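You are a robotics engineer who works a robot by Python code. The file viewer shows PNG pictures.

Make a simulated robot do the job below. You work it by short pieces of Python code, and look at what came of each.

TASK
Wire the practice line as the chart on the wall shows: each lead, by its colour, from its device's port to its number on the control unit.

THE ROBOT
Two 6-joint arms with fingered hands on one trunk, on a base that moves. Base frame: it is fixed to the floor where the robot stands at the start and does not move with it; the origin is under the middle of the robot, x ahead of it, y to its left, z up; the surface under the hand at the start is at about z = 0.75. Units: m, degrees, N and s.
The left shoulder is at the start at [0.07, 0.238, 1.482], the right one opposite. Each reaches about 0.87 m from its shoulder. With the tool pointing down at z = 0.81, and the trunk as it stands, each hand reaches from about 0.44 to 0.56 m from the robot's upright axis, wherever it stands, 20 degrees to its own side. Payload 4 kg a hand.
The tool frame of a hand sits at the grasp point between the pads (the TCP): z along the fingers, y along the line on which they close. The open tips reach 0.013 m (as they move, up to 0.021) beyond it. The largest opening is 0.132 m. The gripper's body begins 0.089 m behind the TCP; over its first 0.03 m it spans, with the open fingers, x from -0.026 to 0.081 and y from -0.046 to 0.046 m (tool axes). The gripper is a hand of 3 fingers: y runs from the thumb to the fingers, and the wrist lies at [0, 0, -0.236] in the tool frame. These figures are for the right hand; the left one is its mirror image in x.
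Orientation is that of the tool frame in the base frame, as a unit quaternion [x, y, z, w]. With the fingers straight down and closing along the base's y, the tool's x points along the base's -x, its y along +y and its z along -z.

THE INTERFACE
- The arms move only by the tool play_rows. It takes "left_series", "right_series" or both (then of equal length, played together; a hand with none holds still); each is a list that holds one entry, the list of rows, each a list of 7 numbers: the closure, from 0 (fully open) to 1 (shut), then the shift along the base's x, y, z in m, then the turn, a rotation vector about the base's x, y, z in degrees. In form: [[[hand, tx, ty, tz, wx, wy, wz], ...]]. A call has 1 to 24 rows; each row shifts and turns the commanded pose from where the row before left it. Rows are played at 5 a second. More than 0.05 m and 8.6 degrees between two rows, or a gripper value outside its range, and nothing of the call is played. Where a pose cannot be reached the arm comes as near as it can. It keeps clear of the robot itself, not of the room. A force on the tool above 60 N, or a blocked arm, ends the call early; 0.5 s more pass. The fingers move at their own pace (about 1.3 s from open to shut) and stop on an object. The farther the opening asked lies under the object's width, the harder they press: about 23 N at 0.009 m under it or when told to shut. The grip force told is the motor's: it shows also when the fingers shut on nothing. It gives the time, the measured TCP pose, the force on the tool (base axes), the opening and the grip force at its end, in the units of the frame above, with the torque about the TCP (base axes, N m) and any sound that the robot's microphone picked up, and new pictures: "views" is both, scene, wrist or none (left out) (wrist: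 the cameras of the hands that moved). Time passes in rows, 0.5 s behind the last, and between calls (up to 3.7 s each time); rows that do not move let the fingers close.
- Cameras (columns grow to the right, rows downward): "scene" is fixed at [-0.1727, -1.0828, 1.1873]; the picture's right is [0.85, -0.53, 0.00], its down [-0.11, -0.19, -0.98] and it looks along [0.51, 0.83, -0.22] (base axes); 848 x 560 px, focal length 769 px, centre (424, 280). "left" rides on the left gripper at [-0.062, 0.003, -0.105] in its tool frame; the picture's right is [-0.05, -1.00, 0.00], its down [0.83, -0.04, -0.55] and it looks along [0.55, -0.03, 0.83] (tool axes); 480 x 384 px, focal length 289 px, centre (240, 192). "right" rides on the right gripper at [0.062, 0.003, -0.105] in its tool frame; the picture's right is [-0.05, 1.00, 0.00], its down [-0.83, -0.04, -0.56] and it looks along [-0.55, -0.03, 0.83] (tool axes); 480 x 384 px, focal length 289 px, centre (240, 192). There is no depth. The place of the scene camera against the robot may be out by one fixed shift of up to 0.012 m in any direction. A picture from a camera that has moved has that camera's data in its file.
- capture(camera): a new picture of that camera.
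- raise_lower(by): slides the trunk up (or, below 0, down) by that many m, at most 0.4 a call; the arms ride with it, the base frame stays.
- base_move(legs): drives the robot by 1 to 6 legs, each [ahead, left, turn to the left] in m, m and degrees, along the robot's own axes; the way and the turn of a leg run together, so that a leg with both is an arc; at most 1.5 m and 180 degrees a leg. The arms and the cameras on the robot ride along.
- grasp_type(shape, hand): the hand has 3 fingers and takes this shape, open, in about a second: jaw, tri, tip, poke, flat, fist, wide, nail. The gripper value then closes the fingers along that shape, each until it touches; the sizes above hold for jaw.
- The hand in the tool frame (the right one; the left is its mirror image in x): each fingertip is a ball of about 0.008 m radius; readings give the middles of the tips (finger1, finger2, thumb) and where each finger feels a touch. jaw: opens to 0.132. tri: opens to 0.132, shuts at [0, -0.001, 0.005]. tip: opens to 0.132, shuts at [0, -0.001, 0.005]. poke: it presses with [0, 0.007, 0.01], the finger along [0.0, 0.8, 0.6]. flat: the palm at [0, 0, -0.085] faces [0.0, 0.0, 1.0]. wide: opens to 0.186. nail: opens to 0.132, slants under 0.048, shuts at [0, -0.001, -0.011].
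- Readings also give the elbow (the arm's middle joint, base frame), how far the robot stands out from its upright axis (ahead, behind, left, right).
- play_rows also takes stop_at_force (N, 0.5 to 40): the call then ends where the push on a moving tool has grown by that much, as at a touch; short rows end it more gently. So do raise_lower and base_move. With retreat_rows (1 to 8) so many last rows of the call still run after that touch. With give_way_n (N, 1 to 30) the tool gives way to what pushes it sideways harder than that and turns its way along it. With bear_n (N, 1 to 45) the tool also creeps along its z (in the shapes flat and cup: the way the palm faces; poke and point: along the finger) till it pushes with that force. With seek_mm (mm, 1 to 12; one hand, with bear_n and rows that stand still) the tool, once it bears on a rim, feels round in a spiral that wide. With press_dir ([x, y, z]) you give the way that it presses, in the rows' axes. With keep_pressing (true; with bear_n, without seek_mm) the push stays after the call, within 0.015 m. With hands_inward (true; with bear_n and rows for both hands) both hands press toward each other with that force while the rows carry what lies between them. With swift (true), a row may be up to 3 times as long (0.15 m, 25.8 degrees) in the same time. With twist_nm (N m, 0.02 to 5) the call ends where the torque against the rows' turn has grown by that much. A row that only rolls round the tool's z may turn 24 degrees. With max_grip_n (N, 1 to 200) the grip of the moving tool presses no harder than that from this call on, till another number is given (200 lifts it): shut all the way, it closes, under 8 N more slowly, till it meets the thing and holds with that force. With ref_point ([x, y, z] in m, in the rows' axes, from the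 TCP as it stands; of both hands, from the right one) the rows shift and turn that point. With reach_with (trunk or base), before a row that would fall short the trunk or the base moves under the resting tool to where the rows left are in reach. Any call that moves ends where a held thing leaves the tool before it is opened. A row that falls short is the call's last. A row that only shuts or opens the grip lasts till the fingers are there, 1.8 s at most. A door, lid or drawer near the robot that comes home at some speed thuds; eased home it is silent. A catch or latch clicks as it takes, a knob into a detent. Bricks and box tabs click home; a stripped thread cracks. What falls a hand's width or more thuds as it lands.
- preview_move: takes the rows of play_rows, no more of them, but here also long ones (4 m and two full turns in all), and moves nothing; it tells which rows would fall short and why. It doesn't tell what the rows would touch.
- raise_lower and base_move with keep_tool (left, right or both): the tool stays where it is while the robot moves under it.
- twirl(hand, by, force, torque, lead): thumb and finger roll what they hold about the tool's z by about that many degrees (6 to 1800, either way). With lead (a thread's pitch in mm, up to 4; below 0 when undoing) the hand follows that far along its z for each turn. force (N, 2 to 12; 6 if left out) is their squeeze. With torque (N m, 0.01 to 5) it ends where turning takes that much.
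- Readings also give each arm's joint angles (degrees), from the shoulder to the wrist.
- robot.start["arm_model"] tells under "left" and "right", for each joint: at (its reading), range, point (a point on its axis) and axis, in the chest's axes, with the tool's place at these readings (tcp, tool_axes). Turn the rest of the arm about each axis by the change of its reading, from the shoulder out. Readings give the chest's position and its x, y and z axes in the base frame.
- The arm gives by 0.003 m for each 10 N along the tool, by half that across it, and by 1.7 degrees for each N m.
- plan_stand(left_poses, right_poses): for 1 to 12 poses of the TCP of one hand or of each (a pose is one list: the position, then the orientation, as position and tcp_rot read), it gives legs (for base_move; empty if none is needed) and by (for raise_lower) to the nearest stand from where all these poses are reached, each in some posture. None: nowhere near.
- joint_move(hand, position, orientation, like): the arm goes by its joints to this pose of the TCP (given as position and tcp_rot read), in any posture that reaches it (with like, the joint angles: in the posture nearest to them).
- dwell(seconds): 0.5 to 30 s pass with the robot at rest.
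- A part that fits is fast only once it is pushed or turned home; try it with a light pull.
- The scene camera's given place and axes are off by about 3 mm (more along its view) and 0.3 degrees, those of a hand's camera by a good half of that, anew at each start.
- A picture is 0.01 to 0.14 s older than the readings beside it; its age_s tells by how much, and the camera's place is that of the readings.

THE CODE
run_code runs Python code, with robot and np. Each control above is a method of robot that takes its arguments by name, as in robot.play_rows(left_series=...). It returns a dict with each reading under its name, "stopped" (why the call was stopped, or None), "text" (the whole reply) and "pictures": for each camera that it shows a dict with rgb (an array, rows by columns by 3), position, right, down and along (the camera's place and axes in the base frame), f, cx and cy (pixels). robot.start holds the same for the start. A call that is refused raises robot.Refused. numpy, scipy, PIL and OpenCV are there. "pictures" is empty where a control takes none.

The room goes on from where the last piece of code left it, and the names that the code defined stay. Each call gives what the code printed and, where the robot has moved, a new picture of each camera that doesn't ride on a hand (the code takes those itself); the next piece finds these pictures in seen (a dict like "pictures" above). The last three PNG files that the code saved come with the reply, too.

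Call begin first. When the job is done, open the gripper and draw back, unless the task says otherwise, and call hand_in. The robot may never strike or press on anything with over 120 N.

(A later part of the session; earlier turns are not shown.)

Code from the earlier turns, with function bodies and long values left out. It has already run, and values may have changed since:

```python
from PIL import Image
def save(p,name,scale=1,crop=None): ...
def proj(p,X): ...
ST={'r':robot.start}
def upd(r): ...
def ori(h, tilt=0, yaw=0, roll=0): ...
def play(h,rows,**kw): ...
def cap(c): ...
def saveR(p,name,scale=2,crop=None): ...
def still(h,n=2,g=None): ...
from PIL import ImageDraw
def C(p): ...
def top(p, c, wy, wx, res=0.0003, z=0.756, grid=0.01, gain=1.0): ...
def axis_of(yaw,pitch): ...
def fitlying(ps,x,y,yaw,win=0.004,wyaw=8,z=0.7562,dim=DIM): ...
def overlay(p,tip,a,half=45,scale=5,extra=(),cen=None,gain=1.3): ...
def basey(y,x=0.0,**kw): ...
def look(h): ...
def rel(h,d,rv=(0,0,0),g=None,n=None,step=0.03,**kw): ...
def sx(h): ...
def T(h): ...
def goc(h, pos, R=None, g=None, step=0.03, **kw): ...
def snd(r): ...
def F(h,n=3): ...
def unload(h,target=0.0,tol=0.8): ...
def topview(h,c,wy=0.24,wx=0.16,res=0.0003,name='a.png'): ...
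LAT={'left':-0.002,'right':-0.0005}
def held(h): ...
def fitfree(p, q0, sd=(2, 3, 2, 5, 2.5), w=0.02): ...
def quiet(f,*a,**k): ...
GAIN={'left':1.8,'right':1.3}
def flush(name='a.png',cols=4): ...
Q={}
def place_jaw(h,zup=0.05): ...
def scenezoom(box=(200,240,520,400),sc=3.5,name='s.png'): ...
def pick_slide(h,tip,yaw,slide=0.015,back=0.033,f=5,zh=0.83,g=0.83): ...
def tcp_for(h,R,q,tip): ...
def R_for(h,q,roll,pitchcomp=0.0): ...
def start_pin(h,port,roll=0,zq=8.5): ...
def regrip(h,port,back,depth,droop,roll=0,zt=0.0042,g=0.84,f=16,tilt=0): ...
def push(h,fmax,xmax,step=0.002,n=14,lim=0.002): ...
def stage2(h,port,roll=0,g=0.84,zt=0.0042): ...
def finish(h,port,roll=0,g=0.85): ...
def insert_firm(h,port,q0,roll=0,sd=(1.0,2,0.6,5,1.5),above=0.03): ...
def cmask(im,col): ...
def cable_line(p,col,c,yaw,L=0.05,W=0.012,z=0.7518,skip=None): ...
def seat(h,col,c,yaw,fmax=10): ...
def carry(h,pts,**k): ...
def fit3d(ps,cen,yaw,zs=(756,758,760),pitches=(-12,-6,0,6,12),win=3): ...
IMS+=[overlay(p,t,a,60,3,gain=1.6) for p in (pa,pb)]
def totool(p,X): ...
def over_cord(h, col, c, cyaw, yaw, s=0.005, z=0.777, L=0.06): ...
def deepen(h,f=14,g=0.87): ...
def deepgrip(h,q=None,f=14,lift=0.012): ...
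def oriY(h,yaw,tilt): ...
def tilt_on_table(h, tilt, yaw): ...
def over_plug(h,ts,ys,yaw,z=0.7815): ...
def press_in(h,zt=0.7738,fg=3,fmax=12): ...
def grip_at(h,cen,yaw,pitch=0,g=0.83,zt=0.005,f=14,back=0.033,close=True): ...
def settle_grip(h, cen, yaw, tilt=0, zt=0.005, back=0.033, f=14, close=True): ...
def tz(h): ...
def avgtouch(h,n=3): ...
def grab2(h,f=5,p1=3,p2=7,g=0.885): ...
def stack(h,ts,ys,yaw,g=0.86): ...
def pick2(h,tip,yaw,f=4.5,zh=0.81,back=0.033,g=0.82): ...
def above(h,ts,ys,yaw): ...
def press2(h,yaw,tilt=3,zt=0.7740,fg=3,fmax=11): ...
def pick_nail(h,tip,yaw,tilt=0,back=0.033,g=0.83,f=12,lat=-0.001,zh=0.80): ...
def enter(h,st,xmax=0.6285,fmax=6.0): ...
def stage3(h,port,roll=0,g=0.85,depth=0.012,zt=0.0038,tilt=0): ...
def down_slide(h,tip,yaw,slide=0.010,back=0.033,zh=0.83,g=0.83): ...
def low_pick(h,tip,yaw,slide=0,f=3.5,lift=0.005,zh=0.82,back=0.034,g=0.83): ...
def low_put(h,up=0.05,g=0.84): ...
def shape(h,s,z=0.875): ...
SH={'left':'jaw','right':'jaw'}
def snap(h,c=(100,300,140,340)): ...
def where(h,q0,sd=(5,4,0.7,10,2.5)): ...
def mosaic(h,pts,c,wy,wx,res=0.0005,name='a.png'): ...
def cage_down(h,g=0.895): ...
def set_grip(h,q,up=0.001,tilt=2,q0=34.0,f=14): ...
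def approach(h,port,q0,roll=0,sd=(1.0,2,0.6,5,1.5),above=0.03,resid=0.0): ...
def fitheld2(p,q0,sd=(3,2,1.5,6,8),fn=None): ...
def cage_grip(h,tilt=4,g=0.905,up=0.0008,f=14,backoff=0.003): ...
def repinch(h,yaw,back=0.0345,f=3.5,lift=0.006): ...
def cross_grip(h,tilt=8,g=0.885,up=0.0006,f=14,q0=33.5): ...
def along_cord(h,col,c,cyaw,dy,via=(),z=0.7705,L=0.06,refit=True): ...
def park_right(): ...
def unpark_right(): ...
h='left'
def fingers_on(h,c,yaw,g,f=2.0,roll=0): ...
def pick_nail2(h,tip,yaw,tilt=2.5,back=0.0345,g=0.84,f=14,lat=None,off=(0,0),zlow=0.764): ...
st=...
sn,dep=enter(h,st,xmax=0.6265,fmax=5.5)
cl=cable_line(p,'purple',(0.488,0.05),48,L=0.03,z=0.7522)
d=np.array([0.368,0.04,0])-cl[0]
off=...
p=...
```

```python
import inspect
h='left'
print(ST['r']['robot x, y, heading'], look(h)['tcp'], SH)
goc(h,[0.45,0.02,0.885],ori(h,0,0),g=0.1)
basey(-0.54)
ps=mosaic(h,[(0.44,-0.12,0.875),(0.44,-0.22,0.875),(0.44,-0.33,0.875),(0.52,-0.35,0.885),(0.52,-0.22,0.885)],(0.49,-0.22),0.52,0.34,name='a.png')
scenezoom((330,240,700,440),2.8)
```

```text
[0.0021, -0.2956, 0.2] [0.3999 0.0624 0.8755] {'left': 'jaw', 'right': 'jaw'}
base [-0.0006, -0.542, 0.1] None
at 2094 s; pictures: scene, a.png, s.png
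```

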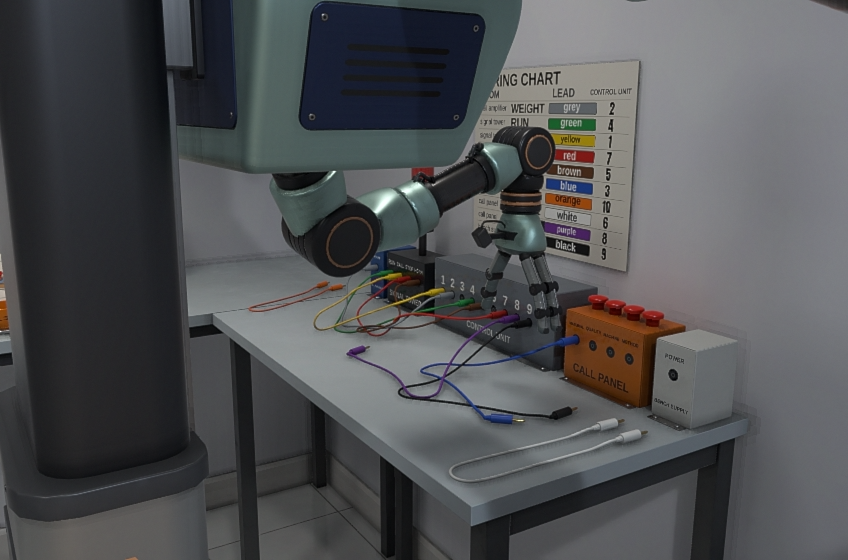

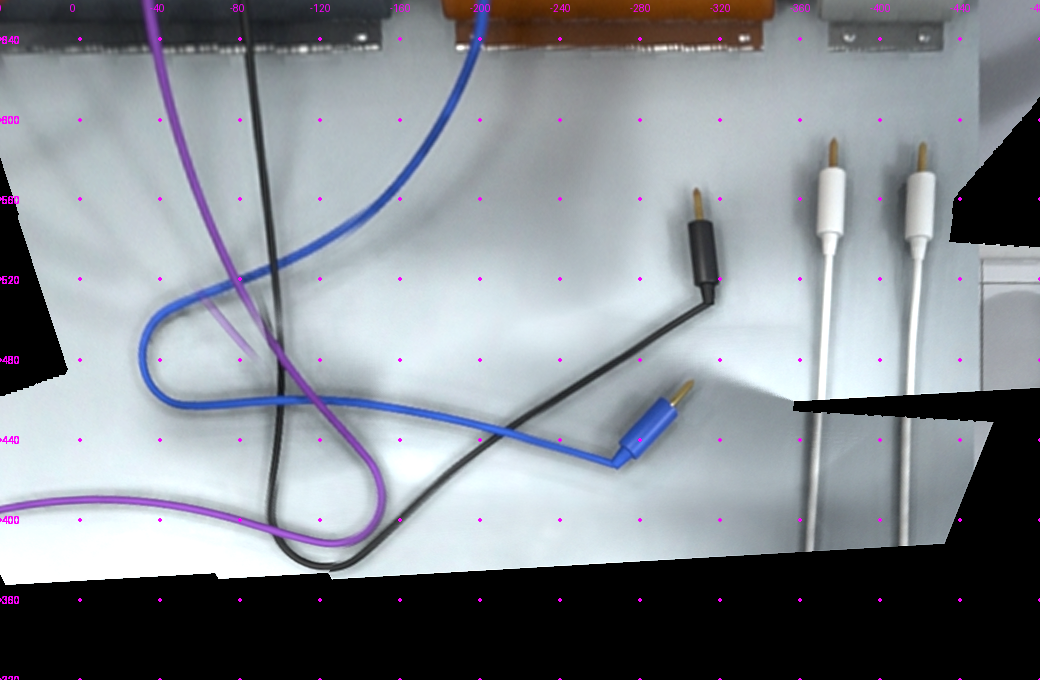

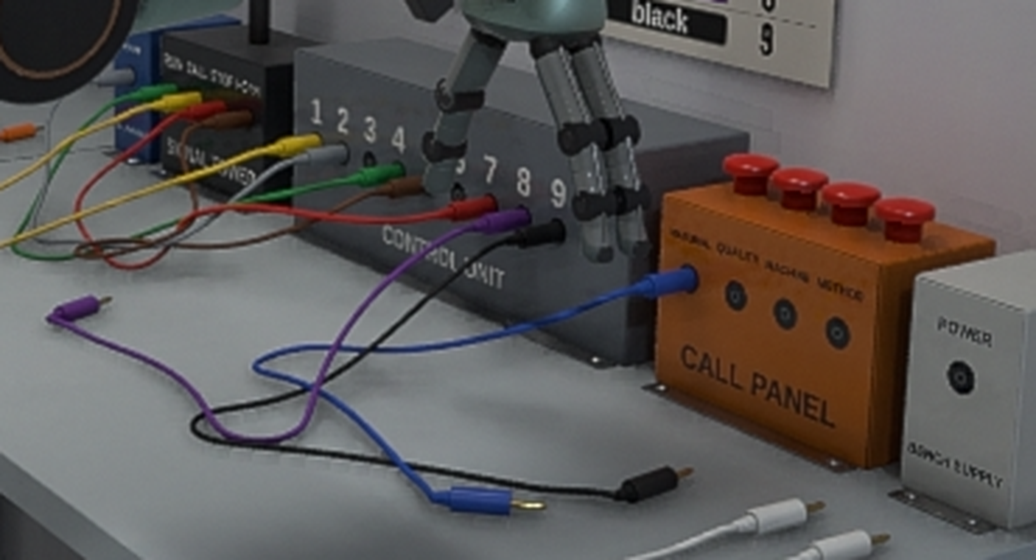

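```python
goc(h,[0.445,-0.284,0.86],ori(h,0,-42),g=0.78); still(h,1)
p=look(h); t,y,s=fitlying([p],0.470,-0.306,-42,win=0.006); print(t,y,s); IMS.append(overlay(p,t,axis_of(y,0),75,2.4,gain=GAIN[h]))
tip,yaw=low_pick(h,t,y,lift=0.005)
flush()
```

```text
[ 0.4713 -0.307   0.7562] -43.110454926101156 5.8679728507995605
hover fit [ 0.4705 -0.3081  0.7562] -43.1 5.7
fit [ 0.4705 -0.3079  0.7562] -43.2 5.15 corr [-0.9  2.1]
held True [34.1 -1.4  8.   0.3 -0.2] 4.95 [4.8, 5.9, 6.6] 0.0091 [ 0.4439 -0.284   0.7687]
at 2108 s; pictures: scene, a.png
```

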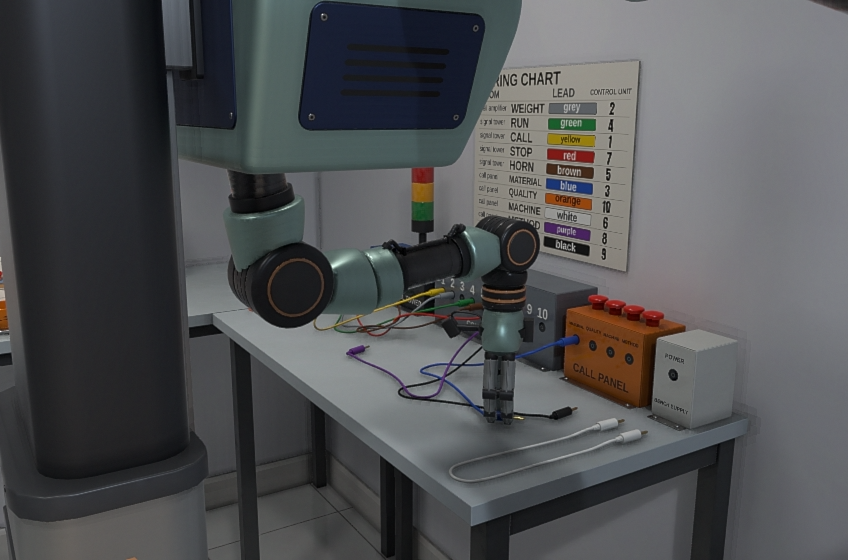

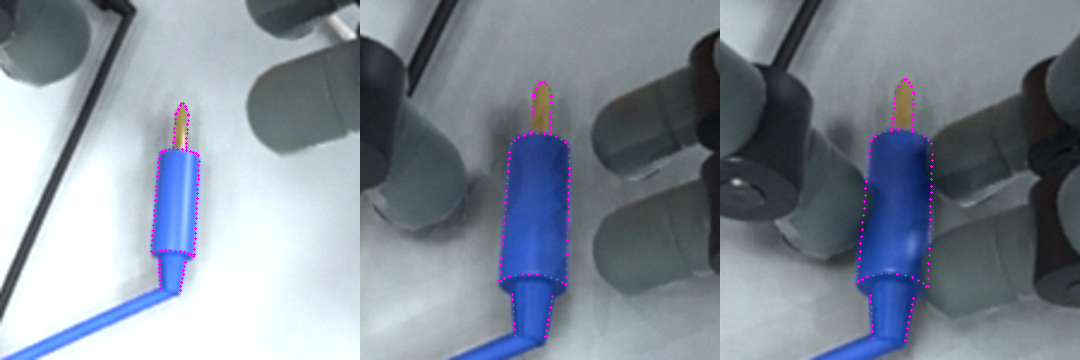

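```python
carry(h,[(0.437,-0.297,0.769,-58),(0.427,-0.315,0.769,-75),(0.424,-0.328,0.771,-75.5)],step=0.006)
print(tz(h),ST['r'][h+'_gripper_width']); snap(h,(40,340,90,390))
p=over_cord(h,'white',(0.42,-0.3675),-3.5,-75.5,s=0.004,z=0.774)
q,t,a,s=fitheld2(p,Q[h]); print(np.round(q,1),s,tz(h)); IMS.append(overlay(p,t,a,110,2.4,gain=1.3))
flush()
```

```text
[6.0, 6.0, 7.0] 0.0085
  cord [ 0.4201 -0.3661  0.7518] -7.1 (35, (np.float64(-0.0437), np.float64(0.057100000000000005))) err -6.0
  cord [ 0.4198 -0.3685  0.7518] -9.1 (44, (np.float64(-0.036500000000000005), np.float64(0.059500000000000004))) err -7.9
  cord [ 0.4194 -0.3711  0.7518] -23.3 (22, (np.float64(-0.037700000000000004), np.float64(0.042100000000000005))) err -10.1
[33.7 -1.7  7.6 -0.6 -0.7] 4.900717073814384 [6.6, 6.5, 7.1]
at 2115 s; pictures: scene, a.png
```

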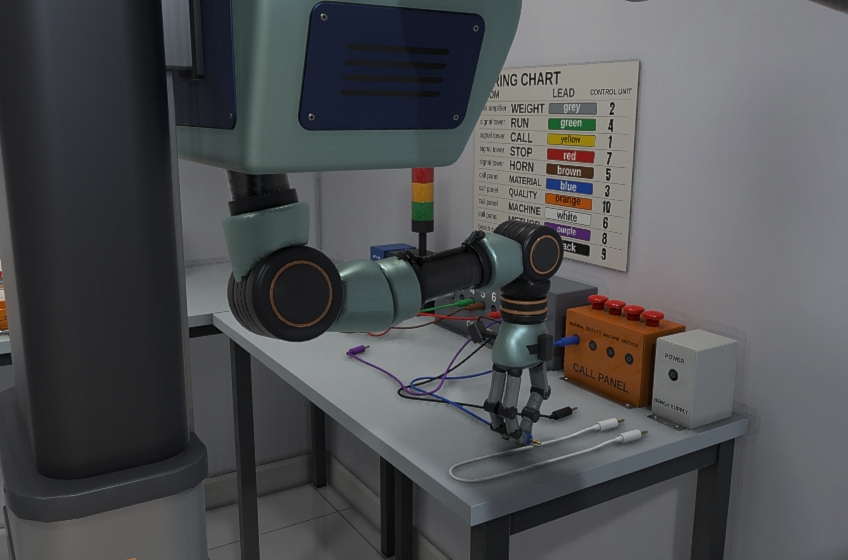

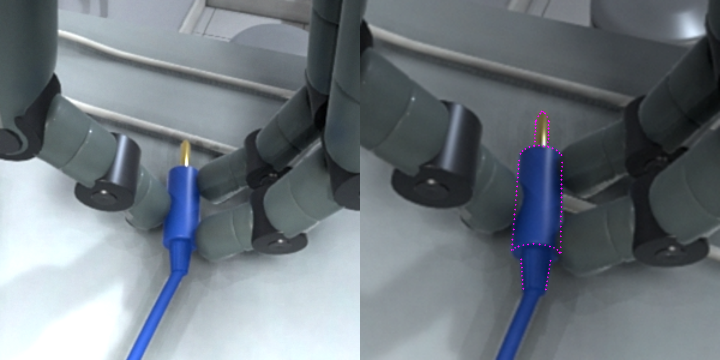

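```python
p=look(h); print(p['tcp'])
im=top(p,(0.42,-0.37),0.12,0.20,0.00025,z=0.7518,grid=0.01,gain=1.8)
X=p['tcp']+p['R'].apply([sx(h)*0.004,Q[h][1]/1000,0]); print(X)
save(im,'a.png'); saveR(p,'b.png',2)
```

```text
[ 0.4184 -0.3571  0.7729]
[ 0.4207 -0.3607  0.7729]
at 2115 s; pictures: a.png, b.png
```

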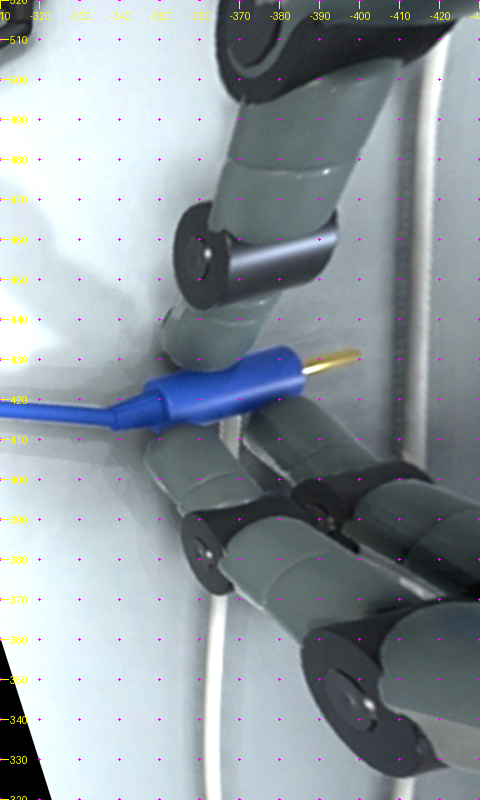

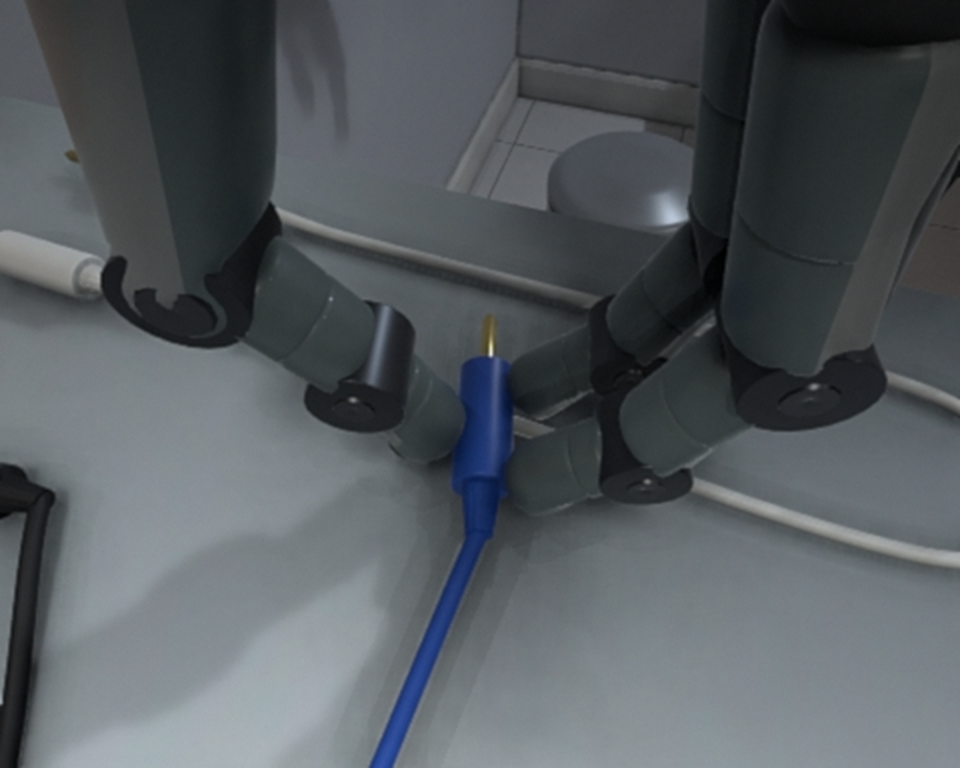

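```python
print(ST['r']['text'][:1500])
r=robot.preview_move(left_series=[[[1.0,0,-0.008,0,0,0,0]]]); print(r['text'])
r=robot.preview_move(left_series=[[[1.0,0,-0.008,-0.012,0,0,0]]]); print(r['text'])
r=robot.preview_move(left_series=[[[1.0,0.03,-0.010,-0.012,0,0,0]]]); print(r['text'])
```

```text
time: 2114.6
left_position: [0.4187, -0.358, 0.7736]
left_tcp_rot: [0.79, -0.613, 0.0, 0.001]
left_ft_force: [0.1, -1.1, -0.1]
left_mean force: [-0.03, 0.47, -0.12]
left_torque: [-0.02, 0.04, -0.02]
left_gripper_width: 0.0085
left_gripper_force: 3.1
left_shape: jaw
left_fingertips: [[-0.0116, 0.0122, 0.0057], [0.0116, 0.0126, 0.0044], [0.0, -0.0131, 0.004]]
left_touch: [[-0.0116, 0.0057, 0.0066], [0.0112, 0.0063, 0.0065], [0.0001, -0.0067, 0.0071]]
left_joint angles: [0.2, -10.2, 0.0, 98.0, -10.2, -98.0, -167.1]
left_elbow: [0.0994, -0.3599, 0.9962]
right_position: [0.4353, -1.1617, 0.9594]
right_tcp_rot: [0.301, 0.954, 0.001, -0.003]
right_ft_force: [0.0, 0.0, 0.0]
right_mean force: [-0.49, 0.67, -0.16]
right_torque: [-0.02, 0.0, -0.02]
right_gripper_width: 0.0522
right_gripper_force: 0.0
right_shape: jaw
right_fingertips: [[0.0117, 0.0349, 0.0049], [-0.0116, 0.0341, 0.005], [0.0003, -0.0345, 0.0049]]
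right_joint angles: [12.5, 63.8, 0.0, 75.6, 61.9, -96.0, -67.8]
right_elbow: [0.1311, -1.0659, 1.181]
left joints allow a turn about the tool's z of: [0.0, -330.0]
trunk travel left (down, up): [-0.757, 0.183]
robot x, y, heading: [-0.0006, -0.542, 0.1]
stands out: [0.489, 0.244, 0.299, 0.687]
chest position: [0.0018, -0.5422, 1.3114]
chest axes: [[1.0, 0.0026, -0.0019], [-0.0026, 1.0, 0.0015], [0.0019, -0.0015, 1.0]]
left hand would fall short: row 1 (row 1: the arm would meet the robot's body; short by 0.008 m and 0.0 degrees; the last pose is in reach with the trunk moved by 0.05 m; with reach_with the robot looks for a place from which the rows are in reach)
left fingertips at the last pose, as now bent (base frame): [[0.404, -0.356, 0.769], [0.41, -0.38, 0.769], [0.431, -0.362, 0.77]]
left hand would fall short: row 1 (row 1: the arm would meet the robot's body; short by 0.014 m and 0.0 degrees; the last pose is in reach with the trunk moved by 0.05 m; with reach_with the robot looks for a place from which the rows are in reach)
left fingertips at the last pose, as now bent (base frame): [[0.404, -0.356, 0.757], [0.41, -0.38, 0.757], [0.431, -0.362, 0.758]]
left hand would fall short: row 1 (row 1: the arm would meet the robot's body; short by 0.034 m and 0.0 degrees; the last pose is in reach with the trunk moved by 0.05 m; with reach_with the robot looks for a place from which the rows are in reach)
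left fingertips at the last pose, as now bent (base frame): [[0.434, -0.358, 0.757], [0.44, -0.382, 0.757], [0.461, -0.364, 0.758]]
at 2115 s; pictures: scene
```

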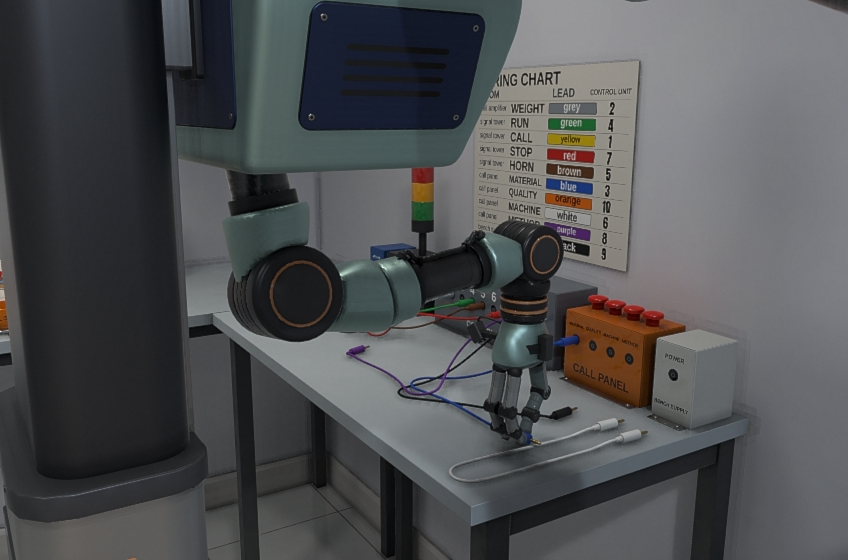

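```python
r=upd(robot.raise_lower(by=0.05,keep_tool='left')); print(r['stopped'],r['chest position'],T(h))
r=robot.preview_move(left_series=[[[1.0,0,-0.008,0,0,0,0],[1.0,0,0,-0.014,0,0,0]]]); print(r['text'])
```

```text
None [0.0024, -0.5425, 1.3599] t=2116.1 p=[ 0.4188 -0.3579  0.7737] F=[0.7, 0.5, 0.1] w=0.0085 gf=3.3 tips=[[12.2, 5.7], [12.6, 4.4], [-13.1, 4.0]] touch=[[-12.0, 5.8, 6.7], [11.2, 5.5, 5.8], [-0.1, -6.2, 7.2]]
every row is in reach
left fingertips at the last pose, as now bent (base frame): [[0.404, -0.357, 0.755], [0.41, -0.38, 0.755], [0.431, -0.362, 0.756]]
at 2116 s; pictures: scene
```

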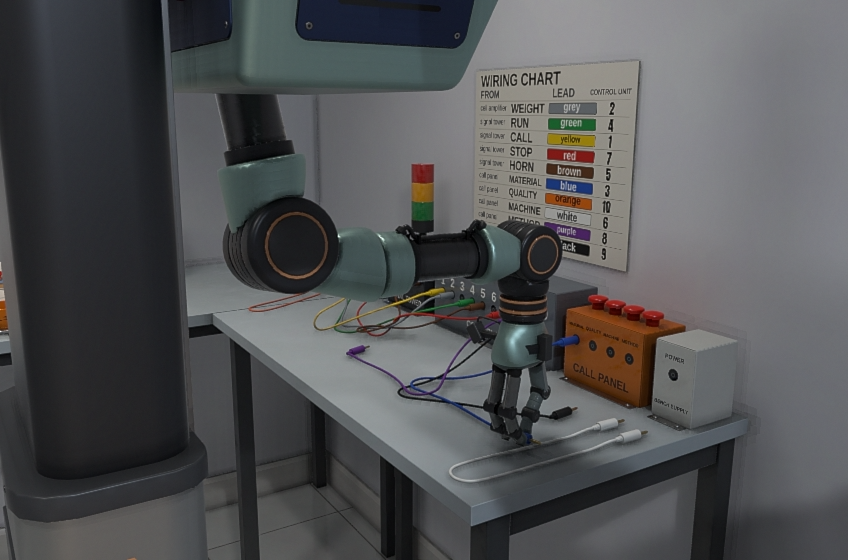

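```python
def crosspt(h,c,yaw,s=0.004,z=0.774):
    R=ori(h,0,yaw); off=R.apply([sx(h)*s,Q[h][1]/1000,0]); P=np.array([c[0],c[1],0])-off; P[2]=z
    goc(h,P,R,step=0.006); still(h,1); p=look(h)
    X=p['tcp']+p['R'].apply([sx(h)*s,Q[h][1]/1000,0]); print('X',X,tz(h),ST['r'][h+'_joint angles'])
    im=Image.fromarray(top(p,c,0.12,0.12,0.00025,z=0.7518,grid=0.01,gain=GAIN[h])); d=ImageDraw.Draw(im)
    for Y,col in [(X,(255,0,0))]+[(p['tcp']+p['R'].apply(t),(0,255,255)) for t in ST['r'][h+'_fingertips']]:
        u=(c[1]-Y[1])/0.00025+239.5; v=(c[0]-Y[0])/0.00025+239.5; rr=4 if col[0] else 32
        d.ellipse([u-rr,v-rr,u+rr,v+rr],outline=col)
    im.save('b.png'); return p
p=crosspt(h,(0.4207,-0.3685),-75)
```

```text
X [ 0.4207 -0.3709  0.7751] [6.1, 5.7, 6.9] [0.2, -10.1, 0.0, 89.2, -9.9, -89.2, -165.1]
at 2117 s; pictures: scene, b.png
```

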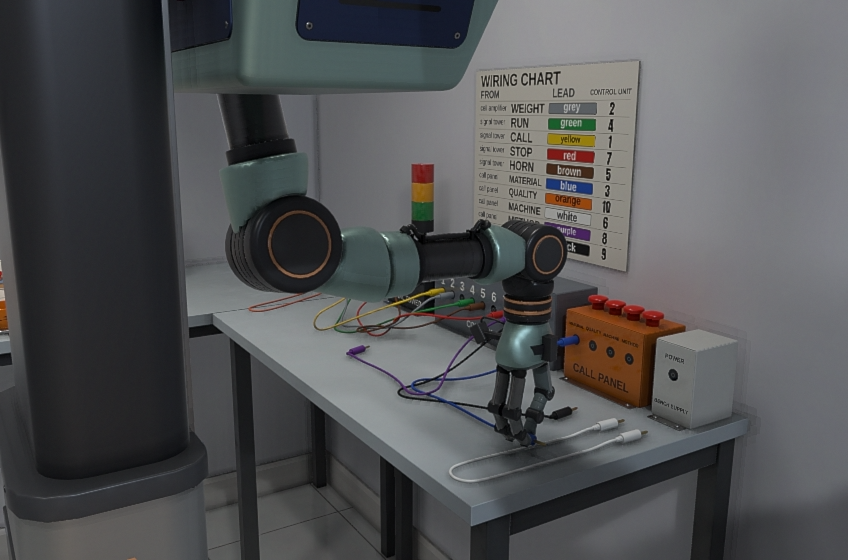

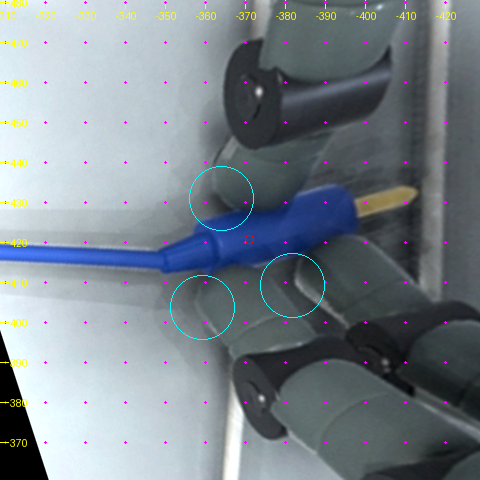

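```python
def crossview(h,c,s=0.004):
    still(h,2); p=look(h)
    X=p['tcp']+p['R'].apply([sx(h)*s,Q[h][1]/1000,0]); print('X',X,tz(h),ST['r'][h+'_position'])
    im=Image.fromarray(top(p,c,0.14,0.18,0.00025,z=0.7518,grid=0.01,gain=GAIN[h])); d=ImageDraw.Draw(im)
    for Y,col in [(X,(255,0,0))]+[(p['tcp']+p['R'].apply(t),(0,255,255)) for t in ST['r'][h+'_fingertips']]:
        u=(c[1]-Y[1])/0.00025+279.5; v=(c[0]-Y[0])/0.00025+359.5; rr=4 if col[0] else 32
        d.ellipse([u-rr,v-rr,u+rr,v+rr],outline=col)
    im.save('b.png'); return p
p=crossview(h,(0.4107,-0.3785))
```

```text
X [ 0.4207 -0.371   0.7751] [6.2, 6.5, 7.0] [0.4181, -0.3666, 0.7751]
at 2118 s; pictures: scene, b.png
```

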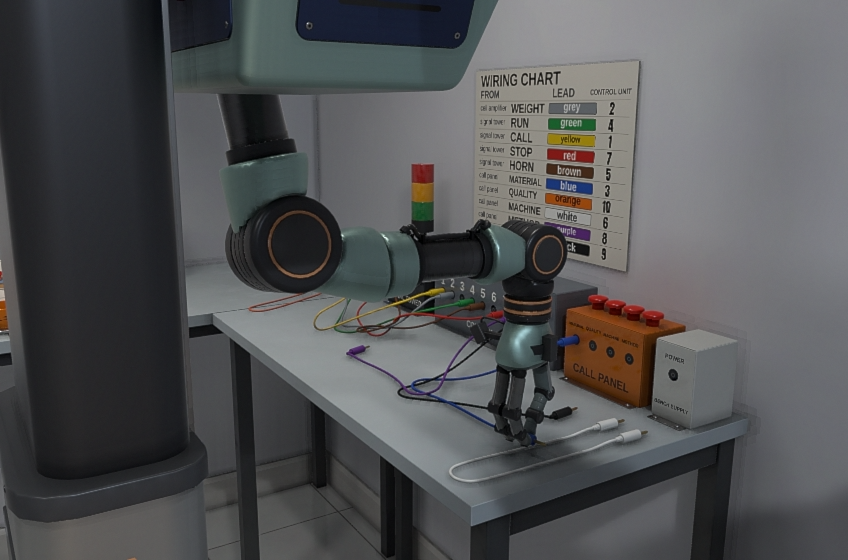

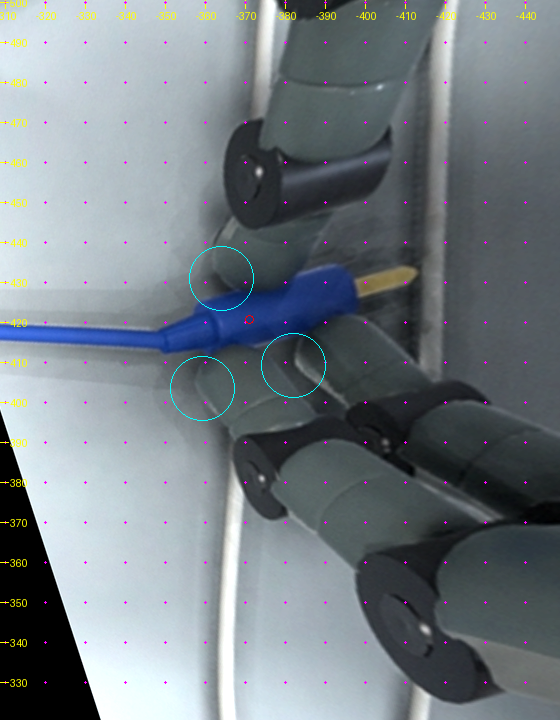

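```python
q=cross_grip(h)
flush()
```

```text
caged [ 0.4186 -0.3661  0.766 ] [31.4 -0.6  5.7 -1.9  2.8] 4.83 0.0144
   [7.0, 6.0, 7.3] 0.0072 14.1
  deep True [32.2 -1.6  6.1  0.6  2.2] 4.85 (array([6.8, 7. , 7.6]), np.float64(7.1))
at 2128 s; pictures: scene, a.png
```

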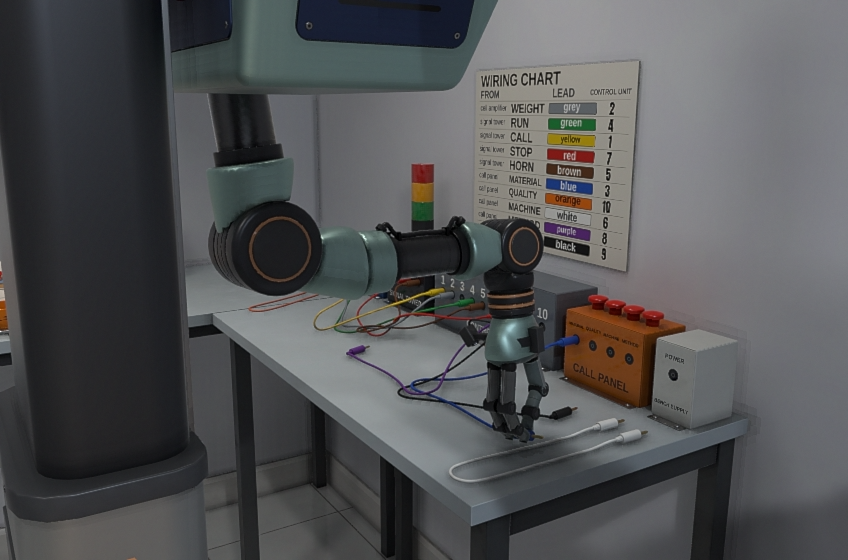

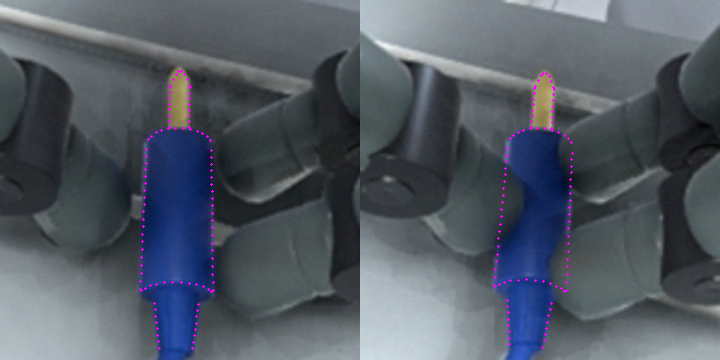

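```python
p=look(h); R=ori(h,5,-75); off=R.apply([sx(h)*0.003,Q[h][1]/1000,0.008]); P=np.array([0.4207,-0.3706,0])-off; P[2]=0.772
goc(h,P,R,step=0.004); still(h,1); print(look(h)['tcp'],tz(h))
q=cross_grip(h,tilt=5,up=0.0)
flush()
```

```text
[ 0.4176 -0.369   0.7724] [7.1, 6.5, 6.9]
  caged [ 0.4179 -0.3697  0.7653] [29.7 -2.8  6.3 -0.3  8.3] 4.92 0.0158
   [5.6, 4.2, 3.8] 0.0088 13.6
  deep True [32.5 -1.9  5.7  1.4  8.7] 4.98 (array([5.9, 5.2, 3.8]), np.float64(8.7))
at 2138 s; pictures: scene, a.png
```

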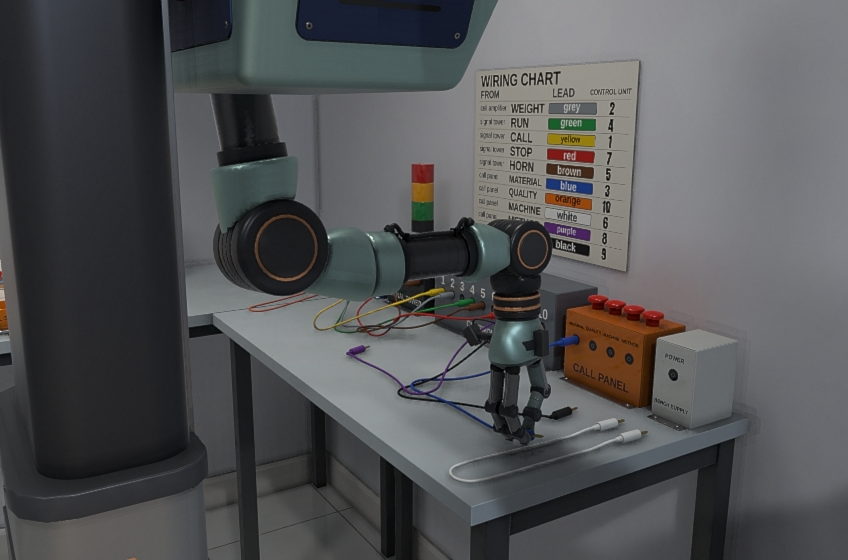

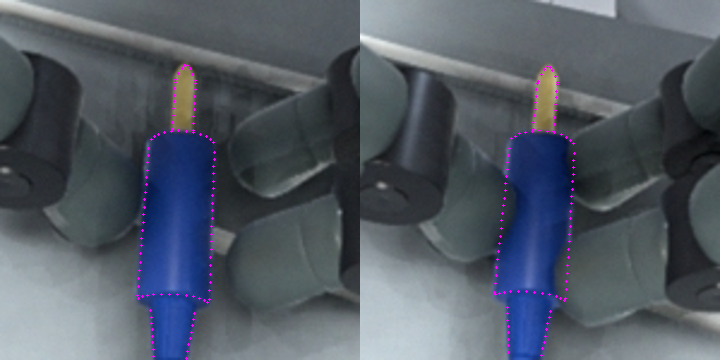

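```python
def cross_grip2(h,tilt=9,g=0.885,f=14,q0=33.5,want=3.0,fd=2.0):
    p=look(h); fw=p['R'].apply([sx(h),0,0]); fw[2]=0; yaw=np.degrees(np.arctan2(fw[1],fw[0])); fw/=np.linalg.norm(fw)
    quiet(rel,h,[0,0,-0.012],n=8,stop_at_force=1.0)
    play(h,[[g,0,0,0,0,0,0]]*2)
    q=[Q[h][0],Q[h][1],5.5,Q[h][3],2]
    for it in range(2):
        p=look(h); rel(h,[0,0,0.0005],(ori(h,tilt,yaw)*p['R'].inv()).as_rotvec(degrees=True),n=3,ref_point=list(map(float,p['R'].apply([sx(h)*-0.012,0,0.005]))))
        quiet(rel,h,[0,0,-0.008],n=8,stop_at_force=fd); still(h,1); p=look(h)
        q,t,a,s=fitheld2(p,q,fn=fitfree); print('  caged',tilt,np.round(p['tcp'],4),np.round(q,1),round(s,2),ST['r'][h+'_gripper_width']); IMS.append(overlay(p,t,a,75,2.4,gain=GAIN[h]))
        if abs(q[4]-want)<1.3: break
        if it==0: d=np.clip(q[4]-want,-4,3); tilt+=d; q[4]-=d
    d=np.clip((q[0]-q0)/1000,-0.003,0.003)
    if abs(d)>0.0008:
        rel(h,[0,0,0.0008],n=1); rel(h,fw*d,n=1); quiet(rel,h,[0,0,-0.004],n=4,stop_at_force=fd)
    print('  z',look(h)['tcp'][2],F(h,2))
    play(h,[[1,0,0,0,0,0,0]]*4,max_grip_n=f); print('  ',tz(h),ST['r'][h+'_gripper_width'],ST['r'][h+'_gripper_force'])
    rel(h,[0,0,0.010],n=3); still(h,1); p=look(h)
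    q,t,a,s=fitheld2(p,[q[0]-d*1000,LAT[h]*1000,5.5,0,0]); Q[h]=q; print('  deep',held(h),np.round(q,1),round(s,2),avgtouch(h,2)); IMS.append(overlay(p,t,a,75,2.4,gain=GAIN[h]))
    return q
p=look(h); R=ori(h,5,-75); off=R.apply([sx(h)*0.003,Q[h][1]/1000,0.008]); P=np.array([0.4207,-0.3700,0])-off; P[2]=0.771
goc(h,P,R,step=0.004); still(h,1); print(look(h)['tcp'],tz(h))
q=cross_grip2(h,tilt=9)
flush()
```

```text
[ 0.419  -0.3677  0.7714] [5.7, 5.1, 3.6]
  caged 9 [ 0.4179 -0.3666  0.7672] [31.6 -1.8  5.9  0.7  3.3] 4.86 0.0156
  z 0.7672669235519057 [-0.41 -0.08  0.04]
   [5.1, 5.6, 6.1] 0.0098 13.6
  deep True [33.2 -1.2  5.5 -0.9  6. ] 4.75 (array([4.9, 5.5, 5. ]), np.float64(9.8))
at 2149 s; pictures: scene, a.png
```

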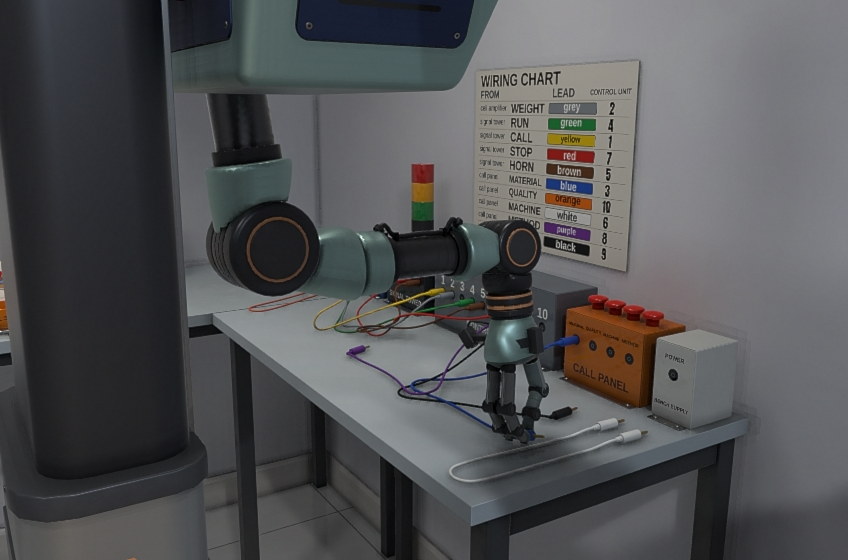

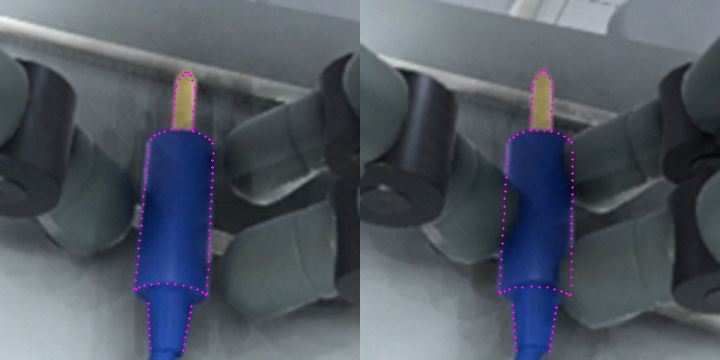

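```python
carry(h,[(0.43,-0.34,0.785,-60),(0.44,-0.30,0.79,-35)],step=0.008)
still(h,2); p=look(h); q,t,a,s=fitheld2(p,Q[h]); print(np.round(q,1),s,avgtouch(h,2))
ps=cap('scene'); IMS.append(overlay(p,t,a,75,2.4,gain=GAIN[h])); IMS.append(overlay(ps,t,a,40,9,gain=1.3))
c=proj(C(ps),t-a*0.025); save(ps,'b.png',12,(int(c[0])-40,int(c[1])-25,int(c[0])+40,int(c[1])+25)); print(c,proj(C(ps),t),proj(C(ps),t-a*0.06))
flush()
```

```text
[34.2 -1.5  6.8 -1.1  3.9] 5.098042174082037 (array([5.6, 6. , 6. ]), np.float64(8.2))
[509.8797 408.966 ] [528.2375 408.1383] [484.2583 410.1212]
at 2153 s; pictures: scene, b.png, a.png
```

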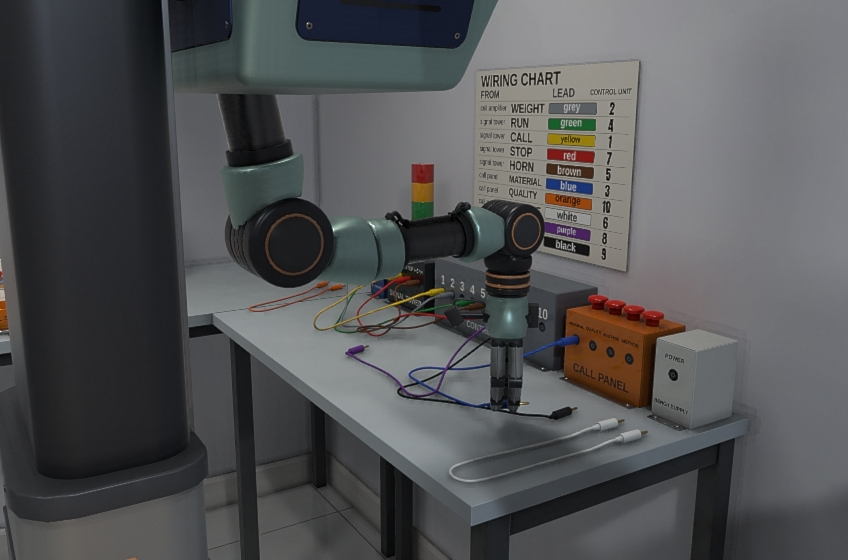

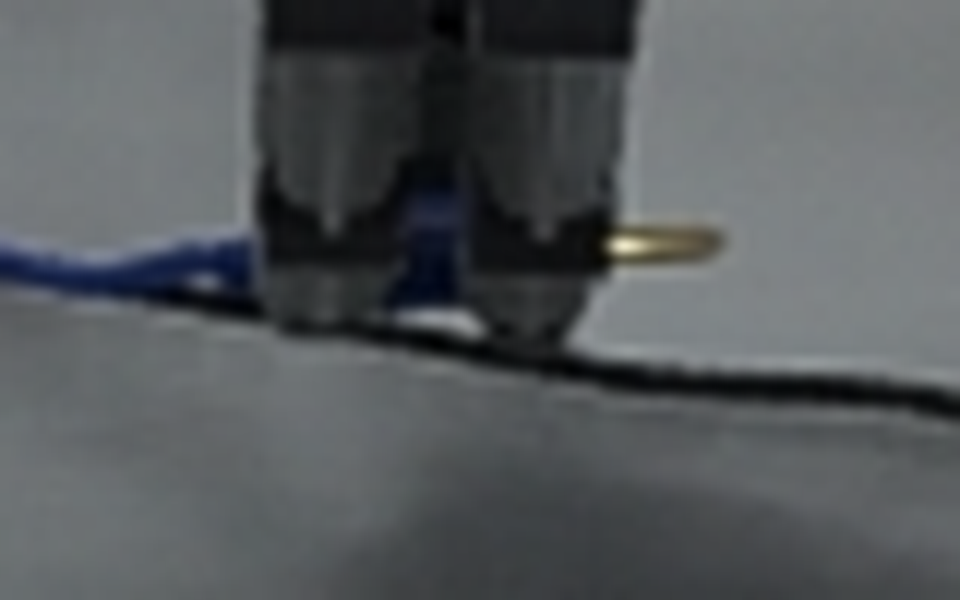

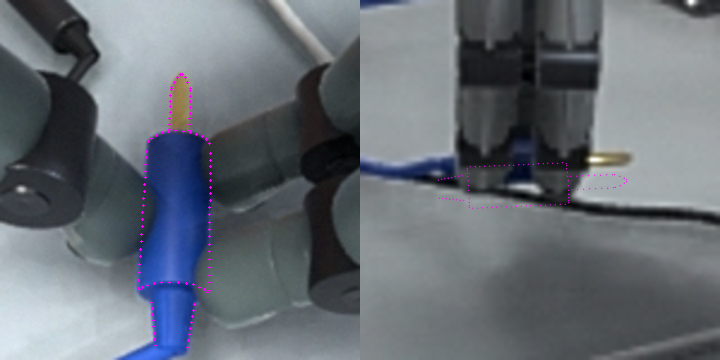

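```python
def cstep(h,pts,step=0.008):
    for P in pts:
        r=goc(h,P[:3],ori(h,0,P[3]),step=step)
        print('  ',np.round(P,3),tz(h),r[h+'_gripper_width'],np.round(r[h+'_ft_force'],1))
        if r['stopped'] or not held(h): raise RuntimeError('plug lost')
cstep(h,[(0.425,-0.25,0.79,-45),(0.41,-0.19,0.795,-45)])
r=upd(robot.raise_lower(by=-0.05,keep_tool='left')); print(r['stopped'],r['chest position'],tz(h))
cstep(h,[(0.405,-0.13,0.80,-35)])
scenezoom((300,270,620,450),3.2)
```

```text
[  0.425  -0.25    0.79  -45.   ] [5.7, 5.8, 5.9] 0.0083 [ 0.5  0.2 -0.5]
   [  0.41   -0.19    0.795 -45.   ] [4.8, 5.6, 5.8] 0.0086 [ 0.2 -0.2 -0.2]
None [0.0028, -0.5412, 1.3127] [6.3, 6.0, 6.3]
   [  0.405  -0.13    0.8   -35.   ] [6.4, 6.1, 6.1] 0.0079 [-0.5  1.4 -0.5]
at 2161 s; pictures: scene, s.png
```

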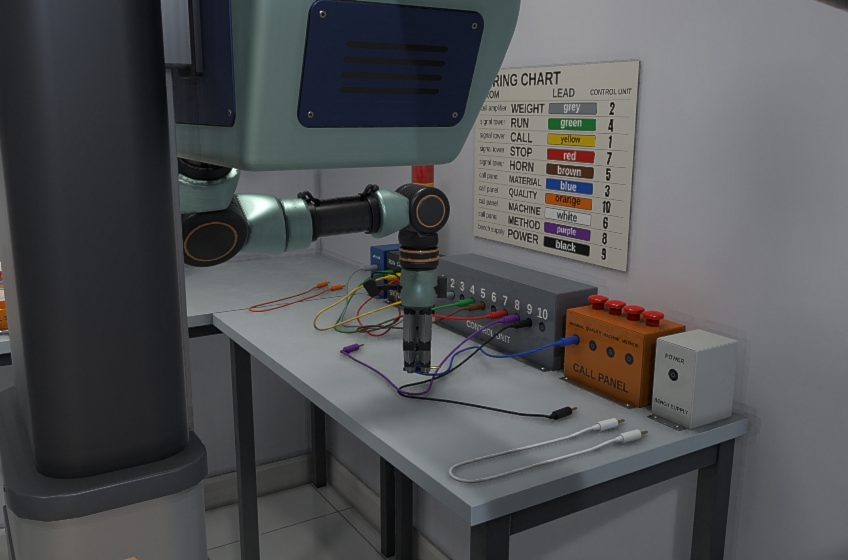

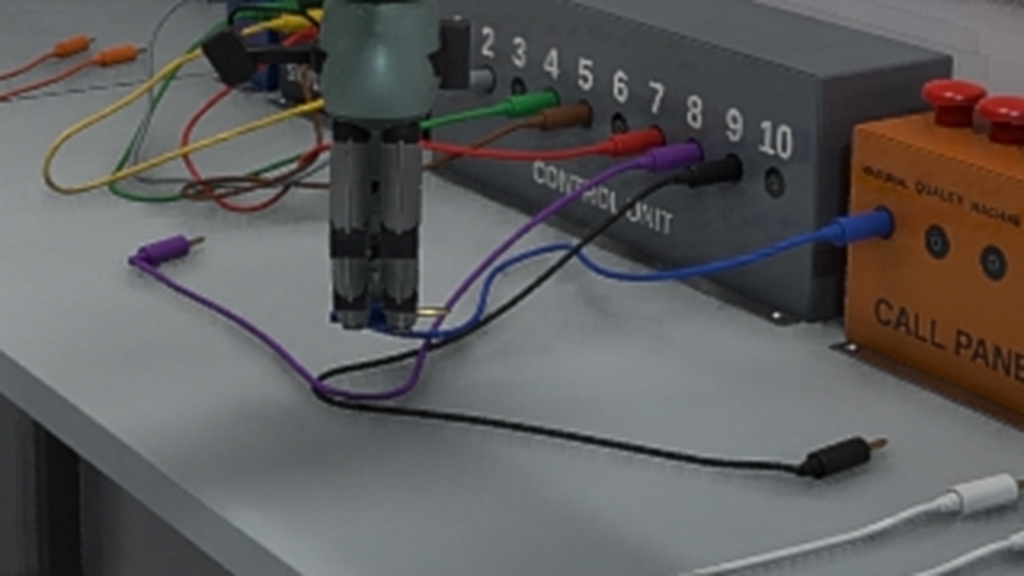

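```python
p=look(h); save(np.clip(p['rgb'][::-1,::-1]*1.6,0,255).astype(np.uint8),'a.png',2); q,t,a,s=fitheld2(p,Q[h]); print(np.round(q,1),s,avgtouch(h,2))
```

```text
[32.9 -1.6  6.3 -2.4  2. ] 4.905249799598736 (array([5.8, 5.6, 5.9]), np.float64(7.9))
at 2161 s; pictures: scene, a.png
```

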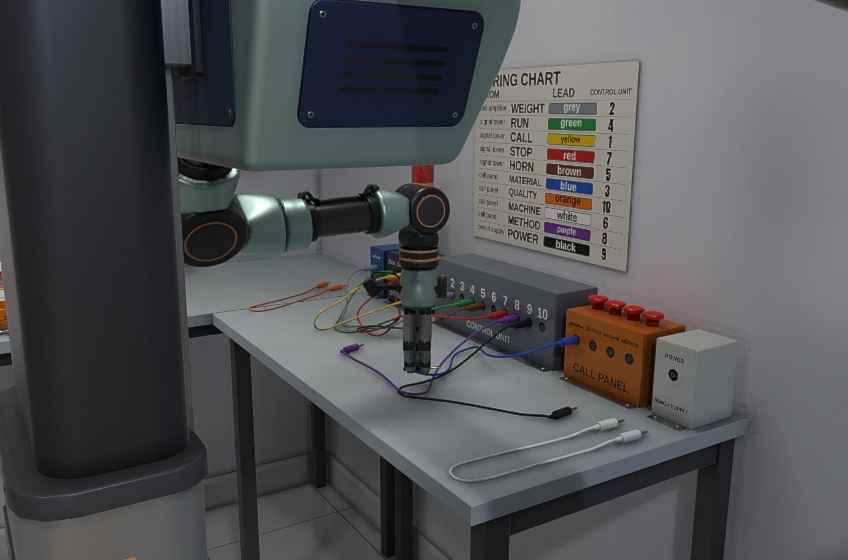

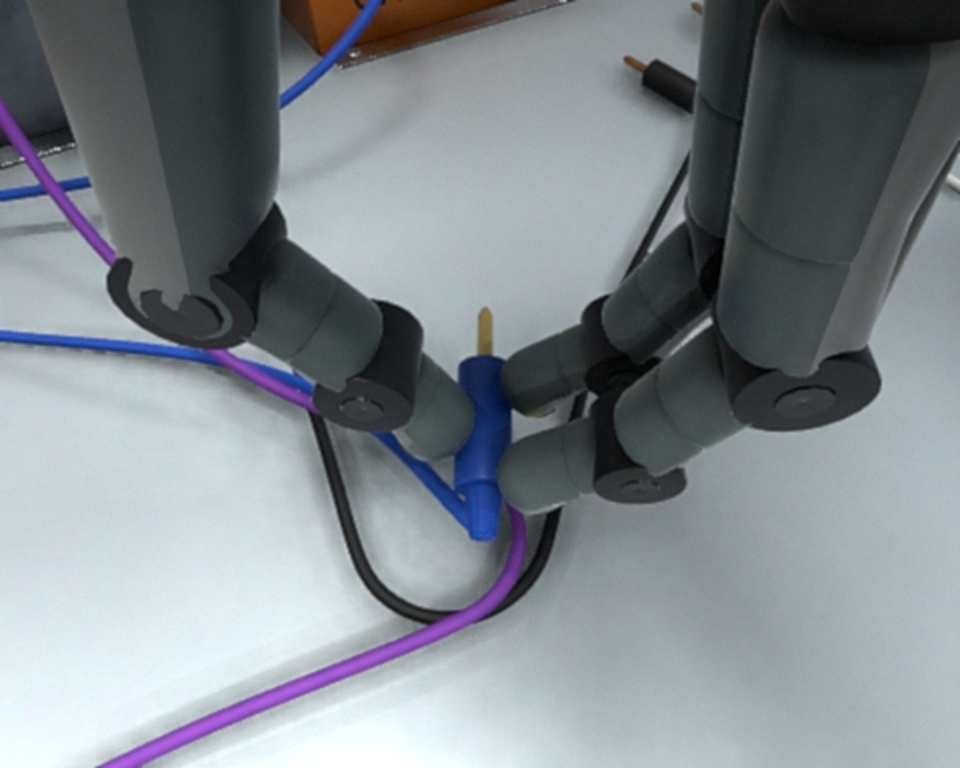

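```python
basey(-0.37,keep_tool='left'); print(tz(h))
fr=[]
def cshot(h,pts,box=(300,260,620,440)):
    for P in pts:
        cstep(h,[P]); fr.append(cap('scene')['rgb'][box[1]:box[3],box[0]:box[2]])
def showfr(sc=2):
    f=fr+[np.zeros_like(fr[0])]*(len(fr)%2); save(np.vstack([np.hstack(f[i:i+2]) for i in range(0,len(f),2)]),'s.png',sc); fr.clear()
cshot(h,[(0.40,-0.10,0.82,-20),(0.40,-0.05,0.825,-5),(0.41,0.0,0.825,5),(0.43,0.05,0.825,10)])
showfr()
p=look(h); save(np.clip(p['rgb'][::-1,::-1]*1.6,0,255).astype(np.uint8),'a.png',2)
```

```text
base [0.0035, -0.369, 0.2] None
[5.0, 6.7, 6.6]
   [  0.4   -0.1    0.82 -20.  ] [5.6, 7.3, 6.4] 0.008 [-0.8 -0.4 -0.8]
   [ 0.4   -0.05   0.825 -5.   ] [5.8, 5.8, 6.7] 0.008 [ 1.   0.  -0.2]
   [0.41  0.    0.825 5.   ] [6.3, 5.7, 6.0] 0.0079 [ 0.2 -0.5  0.3]
   [ 0.43   0.05   0.825 10.   ] [5.5, 6.2, 6.1] 0.0079 [ 0.  -0.5 -0.3]
at 2174 s; pictures: scene, s.png, a.png
```

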